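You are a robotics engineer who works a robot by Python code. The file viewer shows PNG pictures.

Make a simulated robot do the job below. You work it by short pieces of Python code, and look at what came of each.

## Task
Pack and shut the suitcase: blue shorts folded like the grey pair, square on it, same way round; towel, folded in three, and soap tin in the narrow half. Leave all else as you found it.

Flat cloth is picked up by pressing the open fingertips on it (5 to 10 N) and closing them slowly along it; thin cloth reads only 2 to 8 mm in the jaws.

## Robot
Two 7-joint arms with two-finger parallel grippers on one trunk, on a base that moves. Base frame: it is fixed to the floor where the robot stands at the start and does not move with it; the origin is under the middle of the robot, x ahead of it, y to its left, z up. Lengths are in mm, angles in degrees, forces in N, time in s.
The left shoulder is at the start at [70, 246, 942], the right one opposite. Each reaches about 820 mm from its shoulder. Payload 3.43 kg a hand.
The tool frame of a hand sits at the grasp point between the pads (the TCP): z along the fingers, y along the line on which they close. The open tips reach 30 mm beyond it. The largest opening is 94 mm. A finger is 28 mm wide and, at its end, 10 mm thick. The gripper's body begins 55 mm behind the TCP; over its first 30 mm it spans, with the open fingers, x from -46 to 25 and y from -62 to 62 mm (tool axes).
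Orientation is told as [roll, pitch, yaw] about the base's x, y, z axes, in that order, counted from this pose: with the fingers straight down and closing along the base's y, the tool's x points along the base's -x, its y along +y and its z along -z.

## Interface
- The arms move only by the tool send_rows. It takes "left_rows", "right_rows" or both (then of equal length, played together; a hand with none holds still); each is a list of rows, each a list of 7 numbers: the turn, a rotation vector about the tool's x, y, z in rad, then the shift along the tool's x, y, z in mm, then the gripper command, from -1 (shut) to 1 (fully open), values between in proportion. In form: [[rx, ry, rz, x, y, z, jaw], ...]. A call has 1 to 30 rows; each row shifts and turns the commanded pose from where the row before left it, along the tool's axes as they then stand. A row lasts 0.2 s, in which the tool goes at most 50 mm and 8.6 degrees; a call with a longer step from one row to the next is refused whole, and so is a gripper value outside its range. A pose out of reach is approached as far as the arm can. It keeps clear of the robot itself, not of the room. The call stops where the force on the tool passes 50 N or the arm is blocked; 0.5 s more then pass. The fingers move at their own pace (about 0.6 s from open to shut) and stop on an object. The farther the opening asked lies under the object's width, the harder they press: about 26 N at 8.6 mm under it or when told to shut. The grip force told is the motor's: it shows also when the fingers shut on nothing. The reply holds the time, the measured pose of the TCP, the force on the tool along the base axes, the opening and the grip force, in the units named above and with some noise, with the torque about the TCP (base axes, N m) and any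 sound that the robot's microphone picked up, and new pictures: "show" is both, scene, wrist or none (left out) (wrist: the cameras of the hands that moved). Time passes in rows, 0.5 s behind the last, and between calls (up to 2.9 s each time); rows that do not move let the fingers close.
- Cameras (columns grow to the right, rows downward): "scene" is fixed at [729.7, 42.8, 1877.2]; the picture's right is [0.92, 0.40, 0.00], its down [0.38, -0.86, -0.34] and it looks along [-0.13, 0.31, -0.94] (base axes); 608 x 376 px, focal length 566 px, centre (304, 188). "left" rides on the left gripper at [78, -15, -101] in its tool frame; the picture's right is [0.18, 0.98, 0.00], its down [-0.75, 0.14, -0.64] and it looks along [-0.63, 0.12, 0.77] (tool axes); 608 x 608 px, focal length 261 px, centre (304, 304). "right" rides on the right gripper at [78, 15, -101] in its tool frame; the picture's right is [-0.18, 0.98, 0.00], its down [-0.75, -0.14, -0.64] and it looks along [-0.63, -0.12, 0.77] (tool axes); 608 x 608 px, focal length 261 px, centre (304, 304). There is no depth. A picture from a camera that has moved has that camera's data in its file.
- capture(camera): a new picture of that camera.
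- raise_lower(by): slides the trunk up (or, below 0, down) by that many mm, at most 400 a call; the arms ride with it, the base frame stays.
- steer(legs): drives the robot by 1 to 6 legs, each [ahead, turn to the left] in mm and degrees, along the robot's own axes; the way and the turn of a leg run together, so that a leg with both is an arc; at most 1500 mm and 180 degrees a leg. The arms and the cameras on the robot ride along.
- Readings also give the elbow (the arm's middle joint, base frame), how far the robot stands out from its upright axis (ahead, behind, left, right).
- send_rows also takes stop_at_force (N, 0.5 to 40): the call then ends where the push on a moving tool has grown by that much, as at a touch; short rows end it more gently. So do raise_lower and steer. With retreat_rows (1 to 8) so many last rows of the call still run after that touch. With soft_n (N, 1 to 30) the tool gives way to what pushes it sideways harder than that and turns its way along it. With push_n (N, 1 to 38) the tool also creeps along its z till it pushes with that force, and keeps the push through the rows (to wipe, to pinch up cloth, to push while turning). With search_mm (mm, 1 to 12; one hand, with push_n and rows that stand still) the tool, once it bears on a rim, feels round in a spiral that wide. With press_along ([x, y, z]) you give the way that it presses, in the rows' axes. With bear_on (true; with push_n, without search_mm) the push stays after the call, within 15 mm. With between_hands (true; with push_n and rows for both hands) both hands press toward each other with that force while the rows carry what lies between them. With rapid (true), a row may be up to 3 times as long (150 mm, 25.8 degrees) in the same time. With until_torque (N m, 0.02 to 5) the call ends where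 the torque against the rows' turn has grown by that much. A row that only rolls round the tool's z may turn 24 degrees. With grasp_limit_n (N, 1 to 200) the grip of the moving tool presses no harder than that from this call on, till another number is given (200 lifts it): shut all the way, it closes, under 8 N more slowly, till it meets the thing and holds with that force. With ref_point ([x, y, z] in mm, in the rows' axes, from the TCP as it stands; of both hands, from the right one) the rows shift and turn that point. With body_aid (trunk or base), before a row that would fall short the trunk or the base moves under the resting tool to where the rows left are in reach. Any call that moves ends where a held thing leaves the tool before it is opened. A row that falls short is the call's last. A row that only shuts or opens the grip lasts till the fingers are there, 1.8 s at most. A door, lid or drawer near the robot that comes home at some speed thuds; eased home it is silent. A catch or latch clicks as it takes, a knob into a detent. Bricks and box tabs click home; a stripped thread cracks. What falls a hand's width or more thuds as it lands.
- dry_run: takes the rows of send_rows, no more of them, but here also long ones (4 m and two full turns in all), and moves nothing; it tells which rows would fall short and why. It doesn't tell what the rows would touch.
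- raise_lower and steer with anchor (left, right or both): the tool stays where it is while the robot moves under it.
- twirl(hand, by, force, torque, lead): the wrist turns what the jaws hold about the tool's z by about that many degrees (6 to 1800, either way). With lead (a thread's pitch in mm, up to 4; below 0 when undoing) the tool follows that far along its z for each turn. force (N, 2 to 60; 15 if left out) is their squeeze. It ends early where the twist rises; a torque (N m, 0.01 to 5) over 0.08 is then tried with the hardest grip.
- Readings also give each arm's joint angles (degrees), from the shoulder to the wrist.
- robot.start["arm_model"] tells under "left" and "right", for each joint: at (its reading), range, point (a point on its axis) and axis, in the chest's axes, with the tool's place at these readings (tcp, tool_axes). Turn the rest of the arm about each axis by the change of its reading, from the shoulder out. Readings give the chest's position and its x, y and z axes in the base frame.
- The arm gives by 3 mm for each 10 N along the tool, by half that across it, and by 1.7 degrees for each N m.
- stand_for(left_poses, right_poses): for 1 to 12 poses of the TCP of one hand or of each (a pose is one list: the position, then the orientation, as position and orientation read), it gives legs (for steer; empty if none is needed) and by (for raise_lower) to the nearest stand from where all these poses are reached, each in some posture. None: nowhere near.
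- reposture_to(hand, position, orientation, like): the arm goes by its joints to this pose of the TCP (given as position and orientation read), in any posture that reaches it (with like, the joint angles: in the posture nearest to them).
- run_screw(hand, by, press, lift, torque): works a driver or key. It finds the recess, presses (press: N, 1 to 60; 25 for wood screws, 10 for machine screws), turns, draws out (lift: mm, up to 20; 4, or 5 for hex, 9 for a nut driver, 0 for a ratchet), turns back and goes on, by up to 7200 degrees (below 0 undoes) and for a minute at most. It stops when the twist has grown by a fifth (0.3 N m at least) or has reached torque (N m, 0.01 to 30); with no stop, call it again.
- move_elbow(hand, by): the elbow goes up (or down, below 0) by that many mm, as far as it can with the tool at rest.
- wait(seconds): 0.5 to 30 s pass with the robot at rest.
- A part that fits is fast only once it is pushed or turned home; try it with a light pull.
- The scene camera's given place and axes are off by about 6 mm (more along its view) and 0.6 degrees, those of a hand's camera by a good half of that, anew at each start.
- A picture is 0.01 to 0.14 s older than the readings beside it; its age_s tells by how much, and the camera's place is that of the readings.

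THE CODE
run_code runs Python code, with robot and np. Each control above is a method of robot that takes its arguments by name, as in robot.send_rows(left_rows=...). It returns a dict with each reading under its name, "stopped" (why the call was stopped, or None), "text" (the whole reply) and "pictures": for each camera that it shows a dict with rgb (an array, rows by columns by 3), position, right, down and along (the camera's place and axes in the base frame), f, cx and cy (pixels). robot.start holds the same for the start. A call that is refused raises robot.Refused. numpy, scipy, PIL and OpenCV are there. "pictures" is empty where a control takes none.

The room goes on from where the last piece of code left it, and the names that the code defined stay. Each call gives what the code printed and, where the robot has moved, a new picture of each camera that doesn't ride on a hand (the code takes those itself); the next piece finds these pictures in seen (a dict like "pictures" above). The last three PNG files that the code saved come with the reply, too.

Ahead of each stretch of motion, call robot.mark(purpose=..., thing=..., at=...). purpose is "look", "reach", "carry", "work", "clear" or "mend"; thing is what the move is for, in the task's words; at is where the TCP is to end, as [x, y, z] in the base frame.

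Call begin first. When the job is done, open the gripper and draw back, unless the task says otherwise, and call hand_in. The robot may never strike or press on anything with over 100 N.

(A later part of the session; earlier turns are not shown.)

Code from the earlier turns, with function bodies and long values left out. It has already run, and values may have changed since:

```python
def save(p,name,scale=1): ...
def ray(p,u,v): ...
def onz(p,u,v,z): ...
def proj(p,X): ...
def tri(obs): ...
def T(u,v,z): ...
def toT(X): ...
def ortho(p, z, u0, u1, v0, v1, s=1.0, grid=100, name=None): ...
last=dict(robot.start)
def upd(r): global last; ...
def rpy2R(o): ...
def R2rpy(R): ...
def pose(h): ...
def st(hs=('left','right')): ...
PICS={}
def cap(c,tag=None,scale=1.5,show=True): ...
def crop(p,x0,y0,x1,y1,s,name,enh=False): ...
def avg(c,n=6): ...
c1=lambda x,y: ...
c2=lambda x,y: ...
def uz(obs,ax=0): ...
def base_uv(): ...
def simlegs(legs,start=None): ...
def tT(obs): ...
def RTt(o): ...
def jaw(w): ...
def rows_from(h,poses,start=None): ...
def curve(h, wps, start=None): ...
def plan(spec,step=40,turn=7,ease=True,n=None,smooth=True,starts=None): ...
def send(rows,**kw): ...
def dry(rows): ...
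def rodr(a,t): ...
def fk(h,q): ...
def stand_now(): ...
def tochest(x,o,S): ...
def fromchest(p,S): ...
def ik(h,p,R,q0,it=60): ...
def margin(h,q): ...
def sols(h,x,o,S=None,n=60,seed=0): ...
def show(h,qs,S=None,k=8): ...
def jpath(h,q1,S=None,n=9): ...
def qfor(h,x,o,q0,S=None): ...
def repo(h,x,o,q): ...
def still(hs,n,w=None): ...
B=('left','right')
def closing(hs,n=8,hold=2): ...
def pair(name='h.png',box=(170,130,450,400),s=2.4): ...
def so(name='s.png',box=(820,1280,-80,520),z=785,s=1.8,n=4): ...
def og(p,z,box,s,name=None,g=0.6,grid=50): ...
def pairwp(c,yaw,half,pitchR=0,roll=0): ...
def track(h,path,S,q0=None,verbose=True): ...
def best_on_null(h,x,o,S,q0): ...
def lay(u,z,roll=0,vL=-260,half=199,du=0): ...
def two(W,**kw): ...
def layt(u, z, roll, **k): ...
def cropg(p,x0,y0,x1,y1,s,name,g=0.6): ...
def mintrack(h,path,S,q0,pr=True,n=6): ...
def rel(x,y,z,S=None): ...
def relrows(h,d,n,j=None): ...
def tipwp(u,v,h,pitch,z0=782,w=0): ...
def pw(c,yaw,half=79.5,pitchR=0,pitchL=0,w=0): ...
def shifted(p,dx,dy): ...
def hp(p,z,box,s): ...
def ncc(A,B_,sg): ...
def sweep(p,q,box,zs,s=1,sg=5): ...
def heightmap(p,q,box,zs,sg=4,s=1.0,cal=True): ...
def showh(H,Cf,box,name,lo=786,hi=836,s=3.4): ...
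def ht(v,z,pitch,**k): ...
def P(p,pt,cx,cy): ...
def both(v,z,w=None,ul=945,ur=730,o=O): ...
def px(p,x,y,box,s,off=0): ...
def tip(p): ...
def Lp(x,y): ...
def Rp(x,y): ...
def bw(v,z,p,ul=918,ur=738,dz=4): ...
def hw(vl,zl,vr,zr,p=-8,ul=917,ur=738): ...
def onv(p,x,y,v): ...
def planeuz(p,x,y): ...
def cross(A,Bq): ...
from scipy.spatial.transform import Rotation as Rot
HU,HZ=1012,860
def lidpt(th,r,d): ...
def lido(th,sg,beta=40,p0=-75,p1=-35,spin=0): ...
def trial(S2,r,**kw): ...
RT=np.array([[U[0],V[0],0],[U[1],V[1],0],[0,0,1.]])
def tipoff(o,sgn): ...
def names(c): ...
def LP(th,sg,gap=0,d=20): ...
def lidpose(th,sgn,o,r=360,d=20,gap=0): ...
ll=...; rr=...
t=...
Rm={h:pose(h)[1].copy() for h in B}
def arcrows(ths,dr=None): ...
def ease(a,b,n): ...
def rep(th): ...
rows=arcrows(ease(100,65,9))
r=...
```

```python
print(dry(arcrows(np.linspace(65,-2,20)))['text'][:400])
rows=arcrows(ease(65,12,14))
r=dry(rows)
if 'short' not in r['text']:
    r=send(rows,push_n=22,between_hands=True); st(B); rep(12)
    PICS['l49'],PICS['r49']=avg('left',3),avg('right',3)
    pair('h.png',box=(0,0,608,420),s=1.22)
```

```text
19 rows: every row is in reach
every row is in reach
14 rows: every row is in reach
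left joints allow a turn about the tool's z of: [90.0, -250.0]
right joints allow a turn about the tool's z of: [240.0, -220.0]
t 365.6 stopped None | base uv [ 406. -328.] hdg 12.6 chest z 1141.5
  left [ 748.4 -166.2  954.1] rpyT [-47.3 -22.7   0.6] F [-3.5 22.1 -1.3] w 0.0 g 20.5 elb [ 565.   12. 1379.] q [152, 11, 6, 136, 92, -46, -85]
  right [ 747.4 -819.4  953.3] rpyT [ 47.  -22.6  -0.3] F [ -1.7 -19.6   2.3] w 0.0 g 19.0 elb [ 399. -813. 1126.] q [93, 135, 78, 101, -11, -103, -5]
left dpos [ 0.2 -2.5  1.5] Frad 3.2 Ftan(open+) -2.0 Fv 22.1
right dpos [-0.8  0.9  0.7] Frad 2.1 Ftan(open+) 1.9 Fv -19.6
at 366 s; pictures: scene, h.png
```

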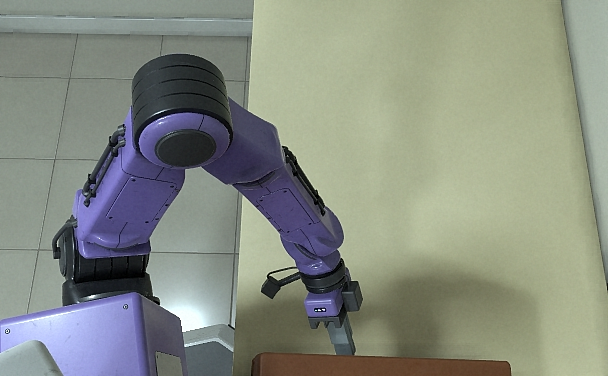

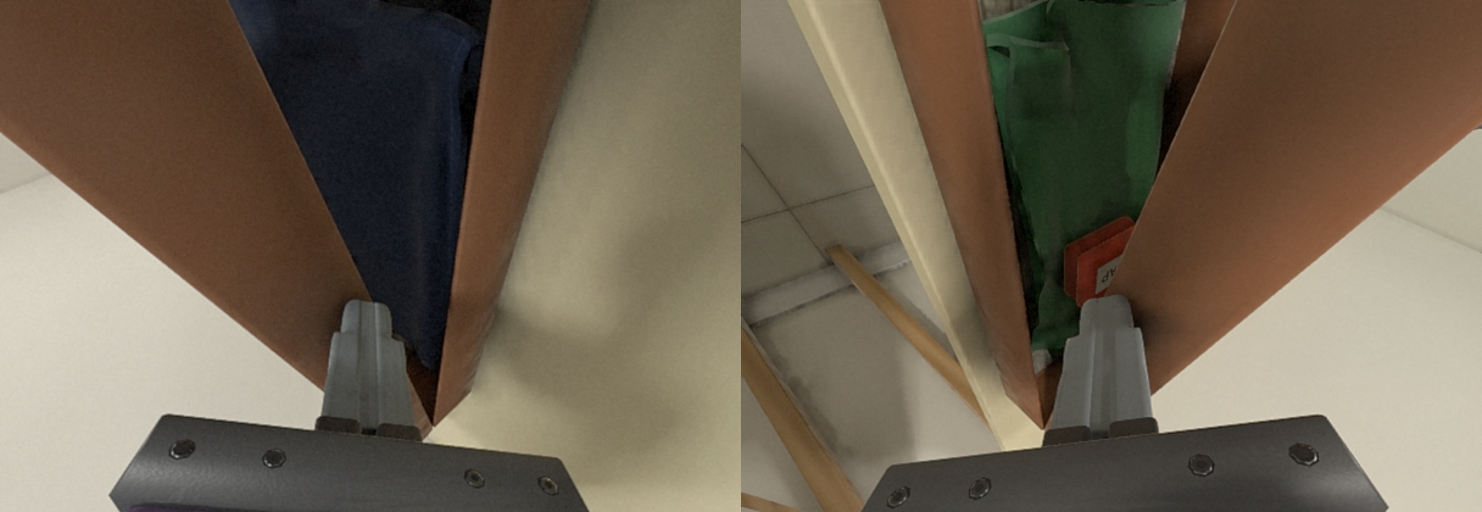

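```python
s_=np.linspace(0,1,9); ths=12-12.5*(1-(1-s_)**1.7)
rows=arcrows(ths)
r=send(rows,push_n=22,between_hands=True); st(B); rep(-0.5); print([x for x in r['text'].split('\n') if 'ound' in x or 'click' in x or 'thud' in x])
PICS['l50'],PICS['r50']=avg('left',3),avg('right',3)
pair('h.png',box=(0,0,608,420),s=1.22)
```

```text
left joints allow a turn about the tool's z of: [90.0, -250.0]
right joints allow a turn about the tool's z of: [230.0, -210.0]
t 367.6 stopped None | base uv [ 406. -328.] hdg 12.7 chest z 1141.5
  left [ 738.1 -166.4  897. ] rpyT [-46.9 -15.4   0.2] F [-4.9 23.6 -1.4] w 0.0 g 20.3 elb [ 612.   16. 1342.] q [140, 10, 6, 132, 91, -44, -85]
  right [ 737.5 -819.3  896.3] rpyT [ 46.8 -15.5   0.2] F [ -2.5 -19.4   1.1] w 0.0 g 18.8 elb [ 415. -821. 1125.] q [92, 131, 70, 98, -14, -100, -7]
left dpos [-0.4 -2.7  1.8] Frad 4.9 Ftan(open+) -1.4 Fv 23.6
right dpos [-1.   1.1  1.1] Frad 2.5 Ftan(open+) 1.1 Fv -19.4
[]
at 368 s; pictures: scene, h.png
```

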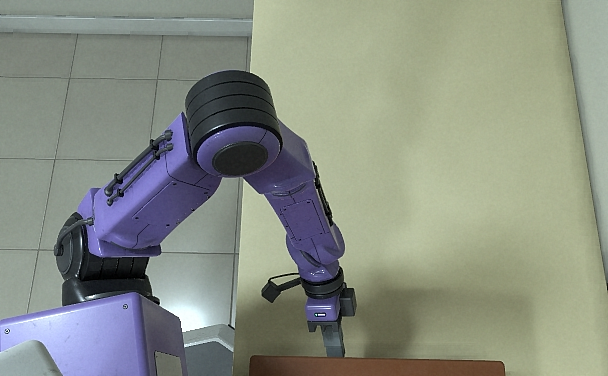

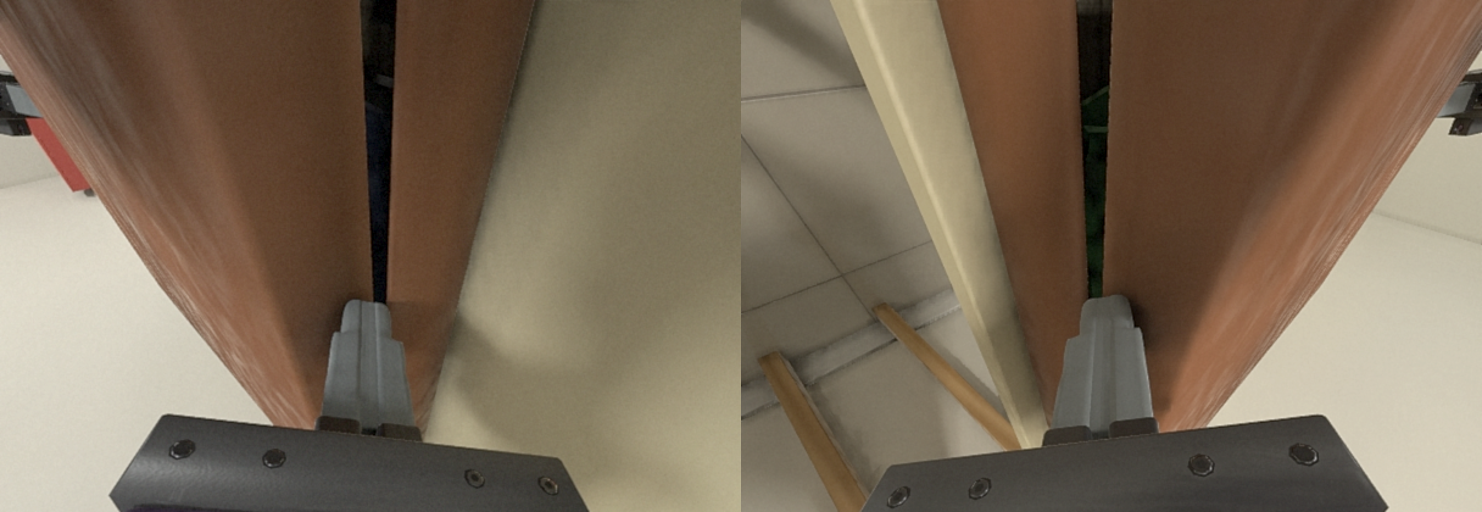

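```python
def onvp(p,x,y,v):
    o=np.array(toT(np.array(p['position'],float))); d=RT.T@np.array(ray(p,x,y)[-1] if isinstance(ray(p,1,1),tuple) else ray(p,x,y)); return o+d*(v-o[1])/d[1]
p=PICS['l50']
g=[onvp(p,x/1.22,y/1.22,-191) for x,y in ((360,5),(397,5),(372,290),(387,290))]; print(np.round(g,1))
p=PICS['r50']
g2=[onvp(p,(x-741)/1.22,y/1.22,-793) for x,y in ((1112,5),(1077,5),(1103,290),(1087,290))]; print(np.round(g2,1))
rows=arcrows(np.linspace(-0.5,-2.6,5))
r=send(rows,push_n=22,between_hands=True); st(B); rep(-2.6); print([x for x in r['text'].split('\n') if 'ound' in x or 'click' in x or 'thud' in x])
PICS['l51'],PICS['r51']=avg('left',3),avg('right',3)
pair('h.png',box=(0,0,608,420),s=1.22)
```

```text
[[ 645.6 -191.   878.8]
 [ 645.9 -191.   866.3]
 [ 728.5 -191.   875.7]
 [ 733.2 -191.   866.3]]
[[ 644.3 -793.   871.1]
 [ 644.6 -793.   858.6]
 [ 730.8 -793.   867.3]
 [ 736.1 -793.   856.5]]
left joints allow a turn about the tool's z of: [90.0, -250.0]
right joints allow a turn about the tool's z of: [230.0, -210.0]
t 369.0 stopped None | base uv [ 406. -328.] hdg 12.6 chest z 1141.5
  left [ 737.5 -166.4  886.3] rpyT [-47.  -14.    0.2] F [-5.4 23.9 -1.6] w 0.0 g 20.4 elb [ 620.   17. 1333.] q [138, 9, 6, 130, 90, -44, -84]
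  right [ 736.8 -819.2  885.9] rpyT [ 46.7 -14.   -0.1] F [ -4.3 -20.8   1.1] w 0.0 g 18.8 elb [ 419. -823. 1124.] q [92, 130, 69, 97, -15, -99, -8]
left dpos [-0.6 -2.8  1. ] Frad 5.4 Ftan(open+) -1.4 Fv 23.9
right dpos [-1.4  1.1  0.6] Frad 4.2 Ftan(open+) 1.3 Fv -20.8
[]
at 369 s; pictures: scene, h.png
```

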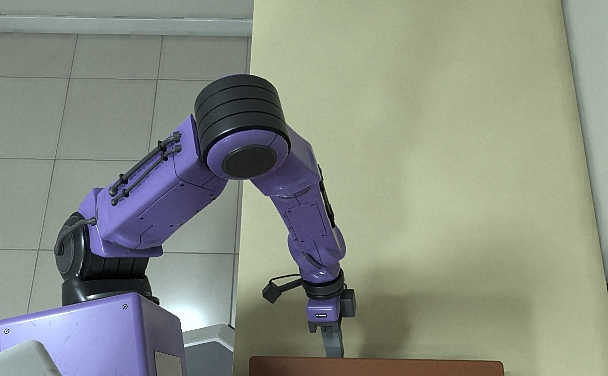

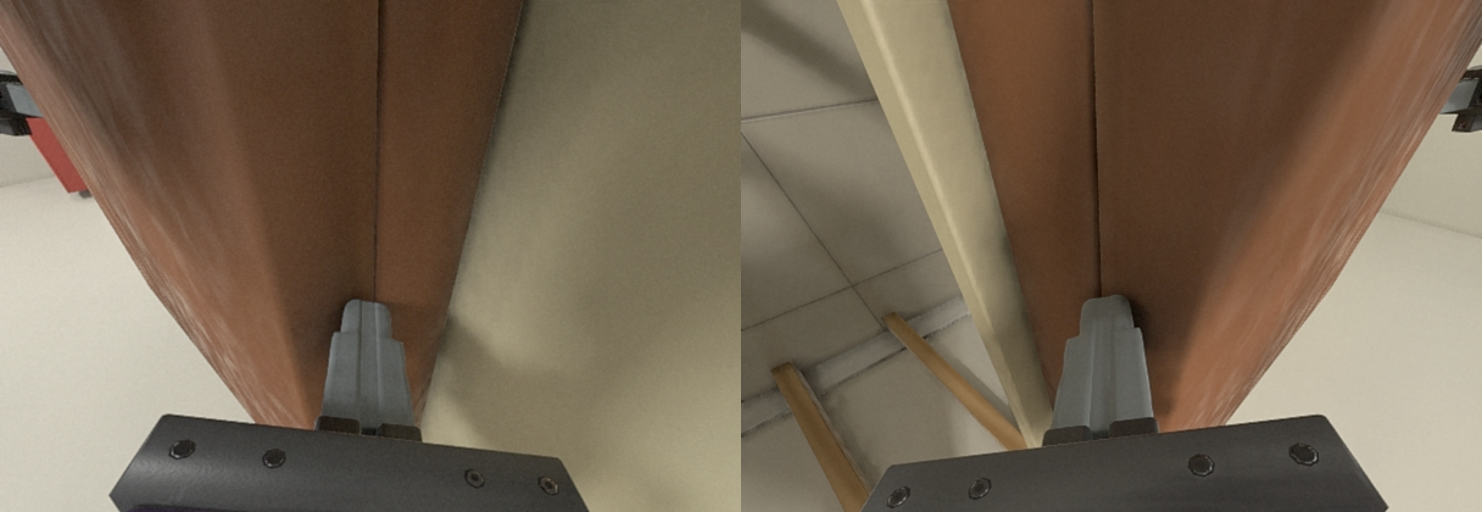

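```python
rows=arcrows(np.linspace(-2.6,-3.25,4))
r=send(rows,push_n=22,between_hands=True); st(B); rep(-3.25); print([x for x in r['text'].split('\n') if 'ound' in x or 'click' in x or 'thud' in x])
PICS['l52'],PICS['r52']=avg('left',3),avg('right',3)
pair('h.png',box=(150,0,450,300),s=2.2)
```

```text
left joints allow a turn about the tool's z of: [90.0, -250.0]
right joints allow a turn about the tool's z of: [230.0, -210.0]
t 370.2 stopped None | base uv [ 406. -328.] hdg 12.7 chest z 1141.7
  left [ 737.6 -166.1  885.8] rpyT [-47.7 -13.5   0.6] F [-4.  23.7  8.6] w 0.0 g 20.4 elb [ 621.   18. 1331.] q [137, 10, 6, 130, 90, -45, -84]
  right [ 737.  -819.3  885.5] rpyT [ 47.3 -13.8  -0.1] F [ -2.9 -20.6   9.6] w 0.0 g 18.5 elb [ 422. -824. 1124.] q [92, 130, 68, 96, -14, -99, -8]
left dpos [-0.5 -2.5  3.5] Frad 3.5 Ftan(open+) 8.8 Fv 23.7
right dpos [-1.1  1.1  3.2] Frad 2.3 Ftan(open+) 9.7 Fv -20.6
[]
at 370 s; pictures: scene, h.png
```

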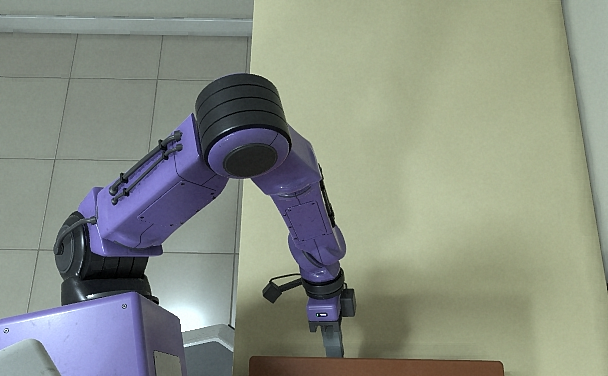

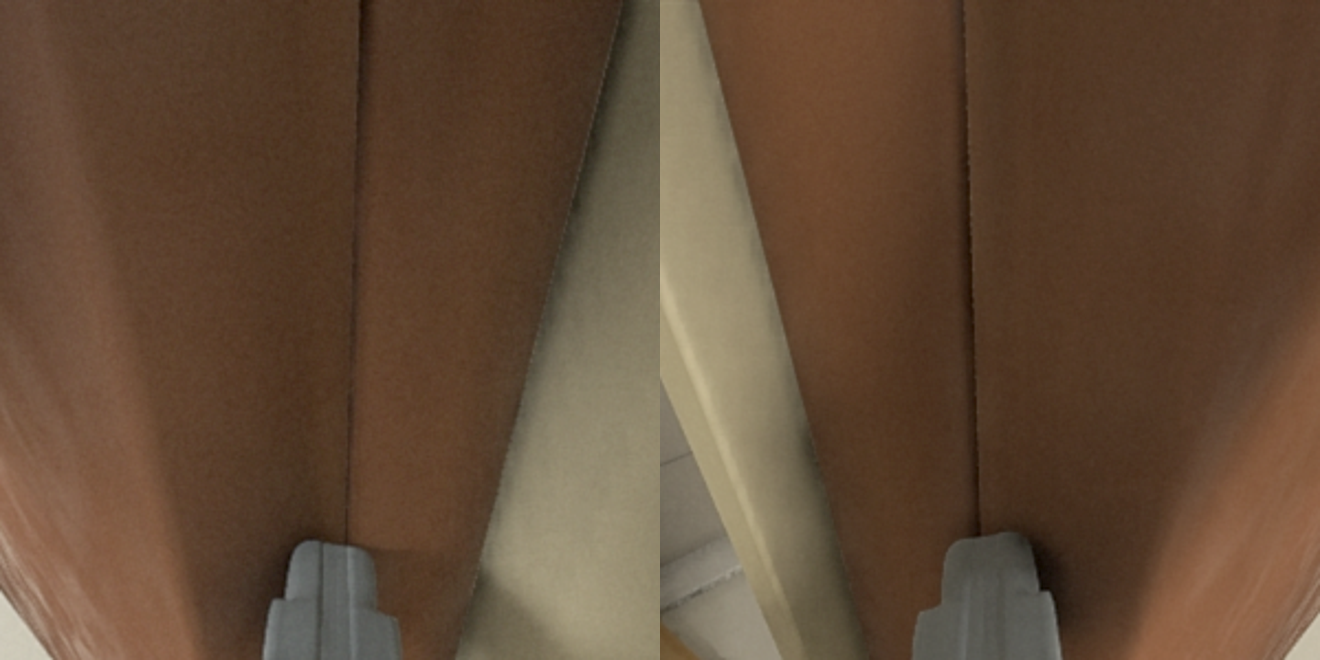

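```python
robot.mark(purpose='clear',thing='suitcase lid',at=T(570,-880,985).tolist())
oL=lido(0,1,beta=48,p0=-75,p1=-14); oR=lido(0,-1,beta=48,p0=-75,p1=-14)
W=[(((738,-142,887),oL,0),((737,-843,887),oR,0)),
   (((750,-100,925),(-40,-12,0),50),((690,-878,925),(47,-18,0),50)),
   (((770,-40,1000),(-22,-8,0),92),((560,-880,985),(46,-24,0),92))]
rows=two(W,step=28)
r=dry(rows); print(r['text'][:300])
if 'short' not in r['text']:
    r=send(rows); st(B); print([x for x in r['text'].split('\n') if 'ound' in x or 'click' in x or 'thud' in x])
    ll,rr=avg('left',6),avg('right',6); PICS['l53'],PICS['r53']=ll,rr
    cropg(ll,0,0,608,420,2,'a.png',0.7); cropg(rr,0,0,608,420,2,'b.png',0.7)
```

```text
10 rows: every row is in reach
every row is in reach
left joints allow a turn about the tool's z of: [220.0, -60.0]
right joints allow a turn about the tool's z of: [250.0, -110.0]
t 373.6 stopped None | base uv [ 406. -328.] hdg 12.7 chest z 1141.6
  left [771.9 -48.5 996.1] rpyT [-22.5  -7.6  -0.4] F [-1.5  1.4  0. ] w 92.1 g 0.0 elb [ 542.  -98. 1405.] q [162, -11, -8, 125, 66, -60, -40]
  right [ 563.3 -874.4  982.9] rpyT [ 46.4 -23.3  -0.1] F [0.  1.4 1.5] w 92.1 g 0.1 elb [ 423. -764. 1313.] q [39, 147, 72, 97, 29, -108, -55]
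[]
at 374 s; pictures: scene, a.png, b.png
```

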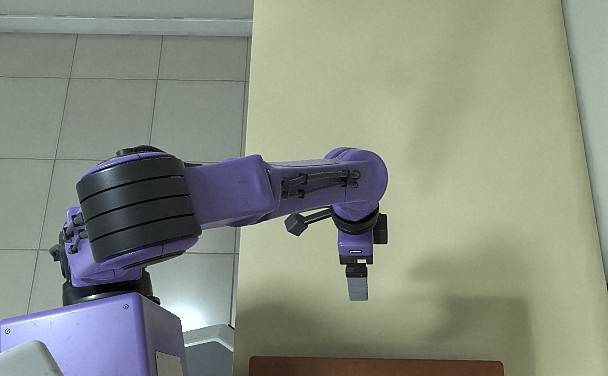

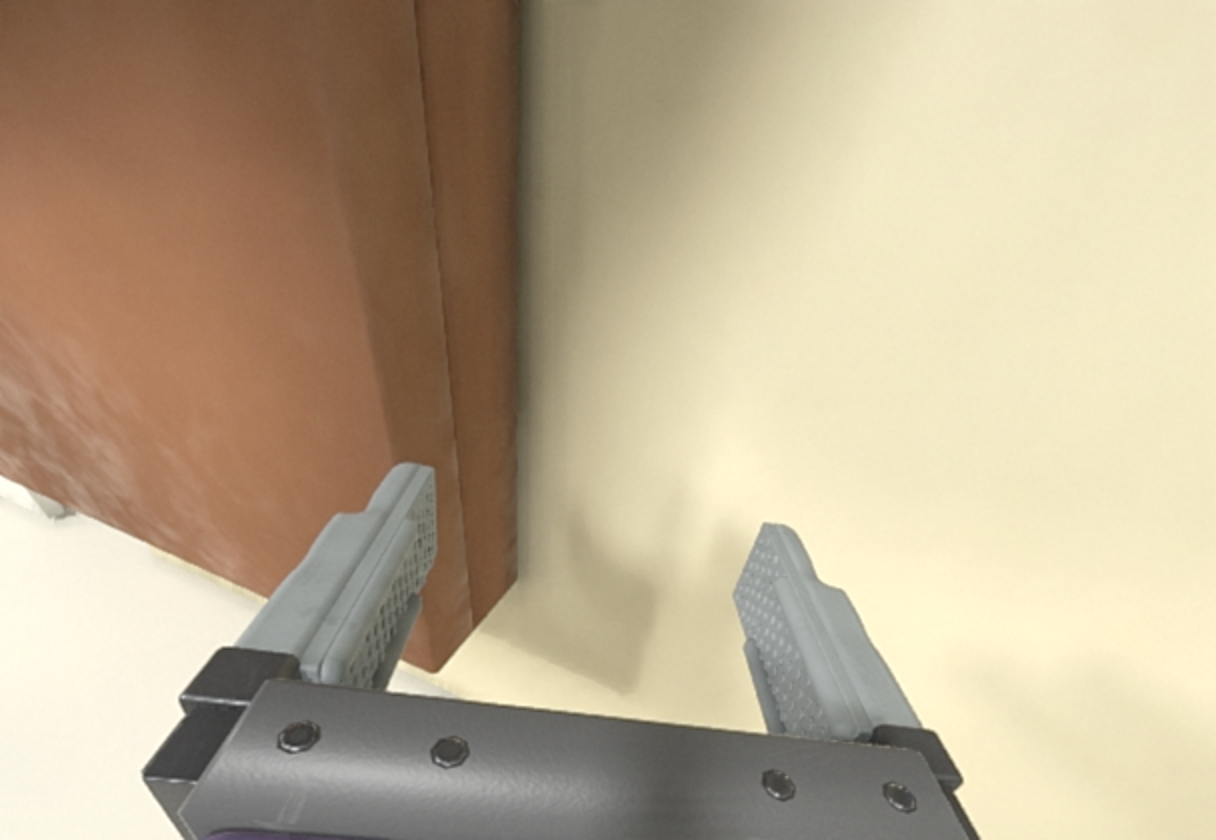

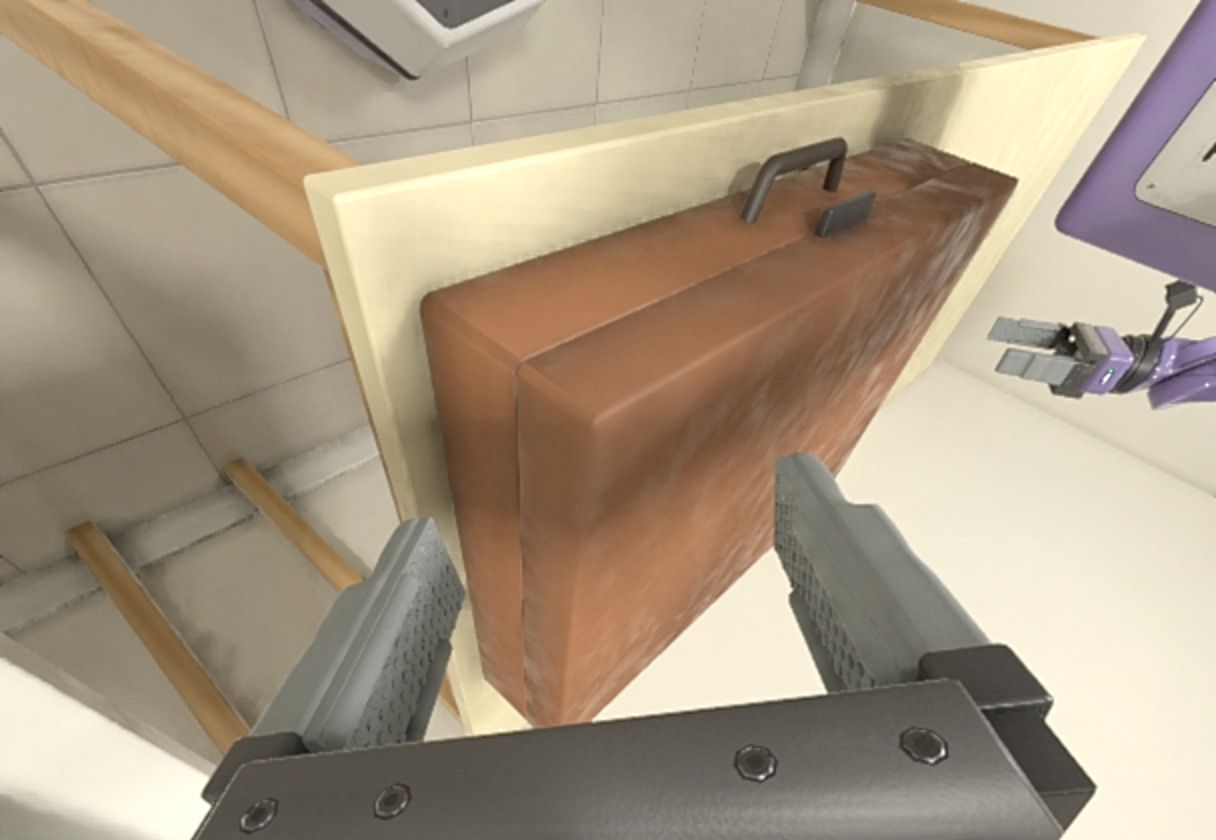

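```python
rr=avg('right',6)
print('front right seam corner',np.round(toT(onz(rr,517/2,362/2,859))))
s=avg('scene',4)
print('lid left edge',[np.round(toT(onz(s,x,y,908))).tolist() for x,y in ((249,356),(503,361))])
cropg(rr,190,50,530,260,4,'b.png',0.8)
```

```text
front right seam corner [ 592. -795.  859.]
lid left edge [[598.0, -192.0, 908.0], [1015.0, -193.0, 908.0]]
at 374 s; pictures: b.png
```

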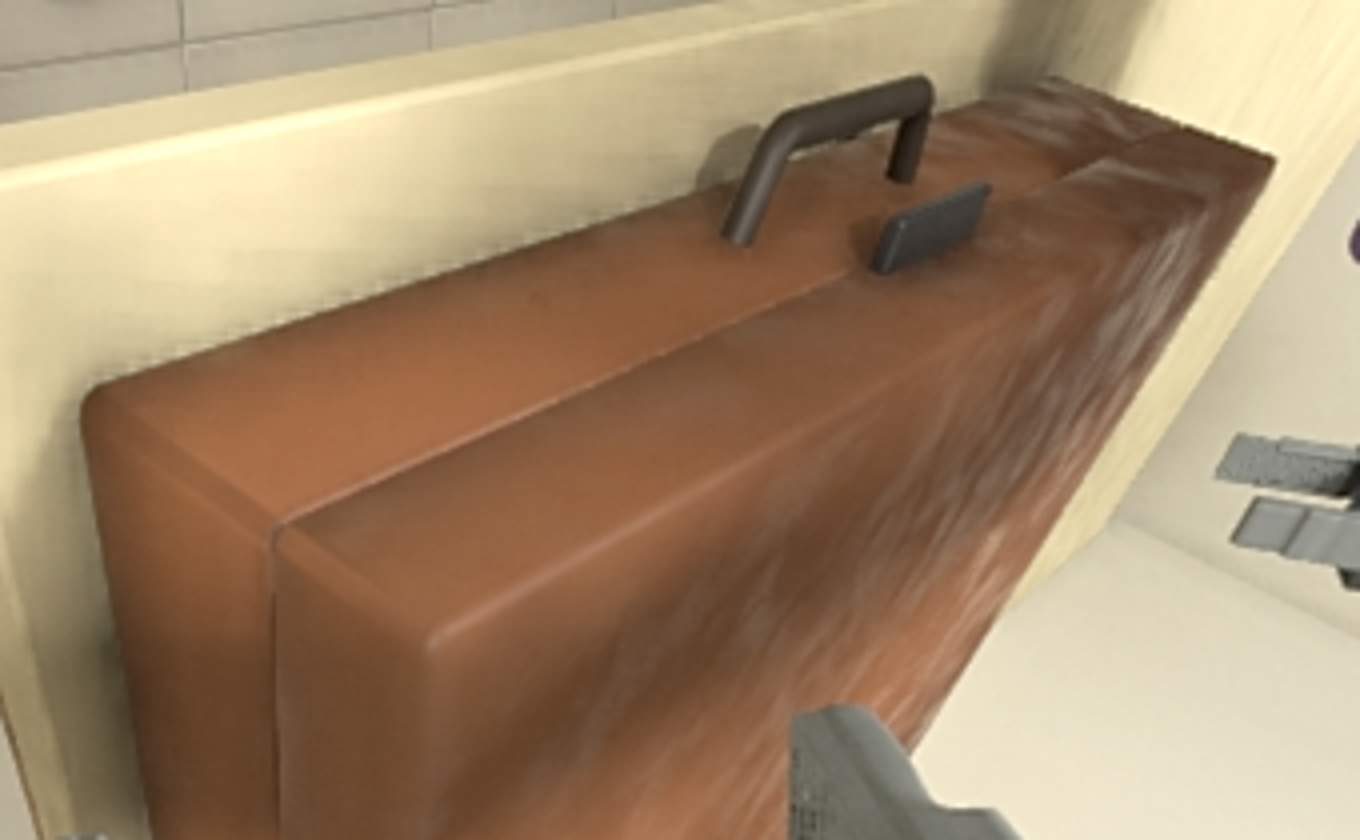

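Request:
hand_in()

```text
Handed in.
```

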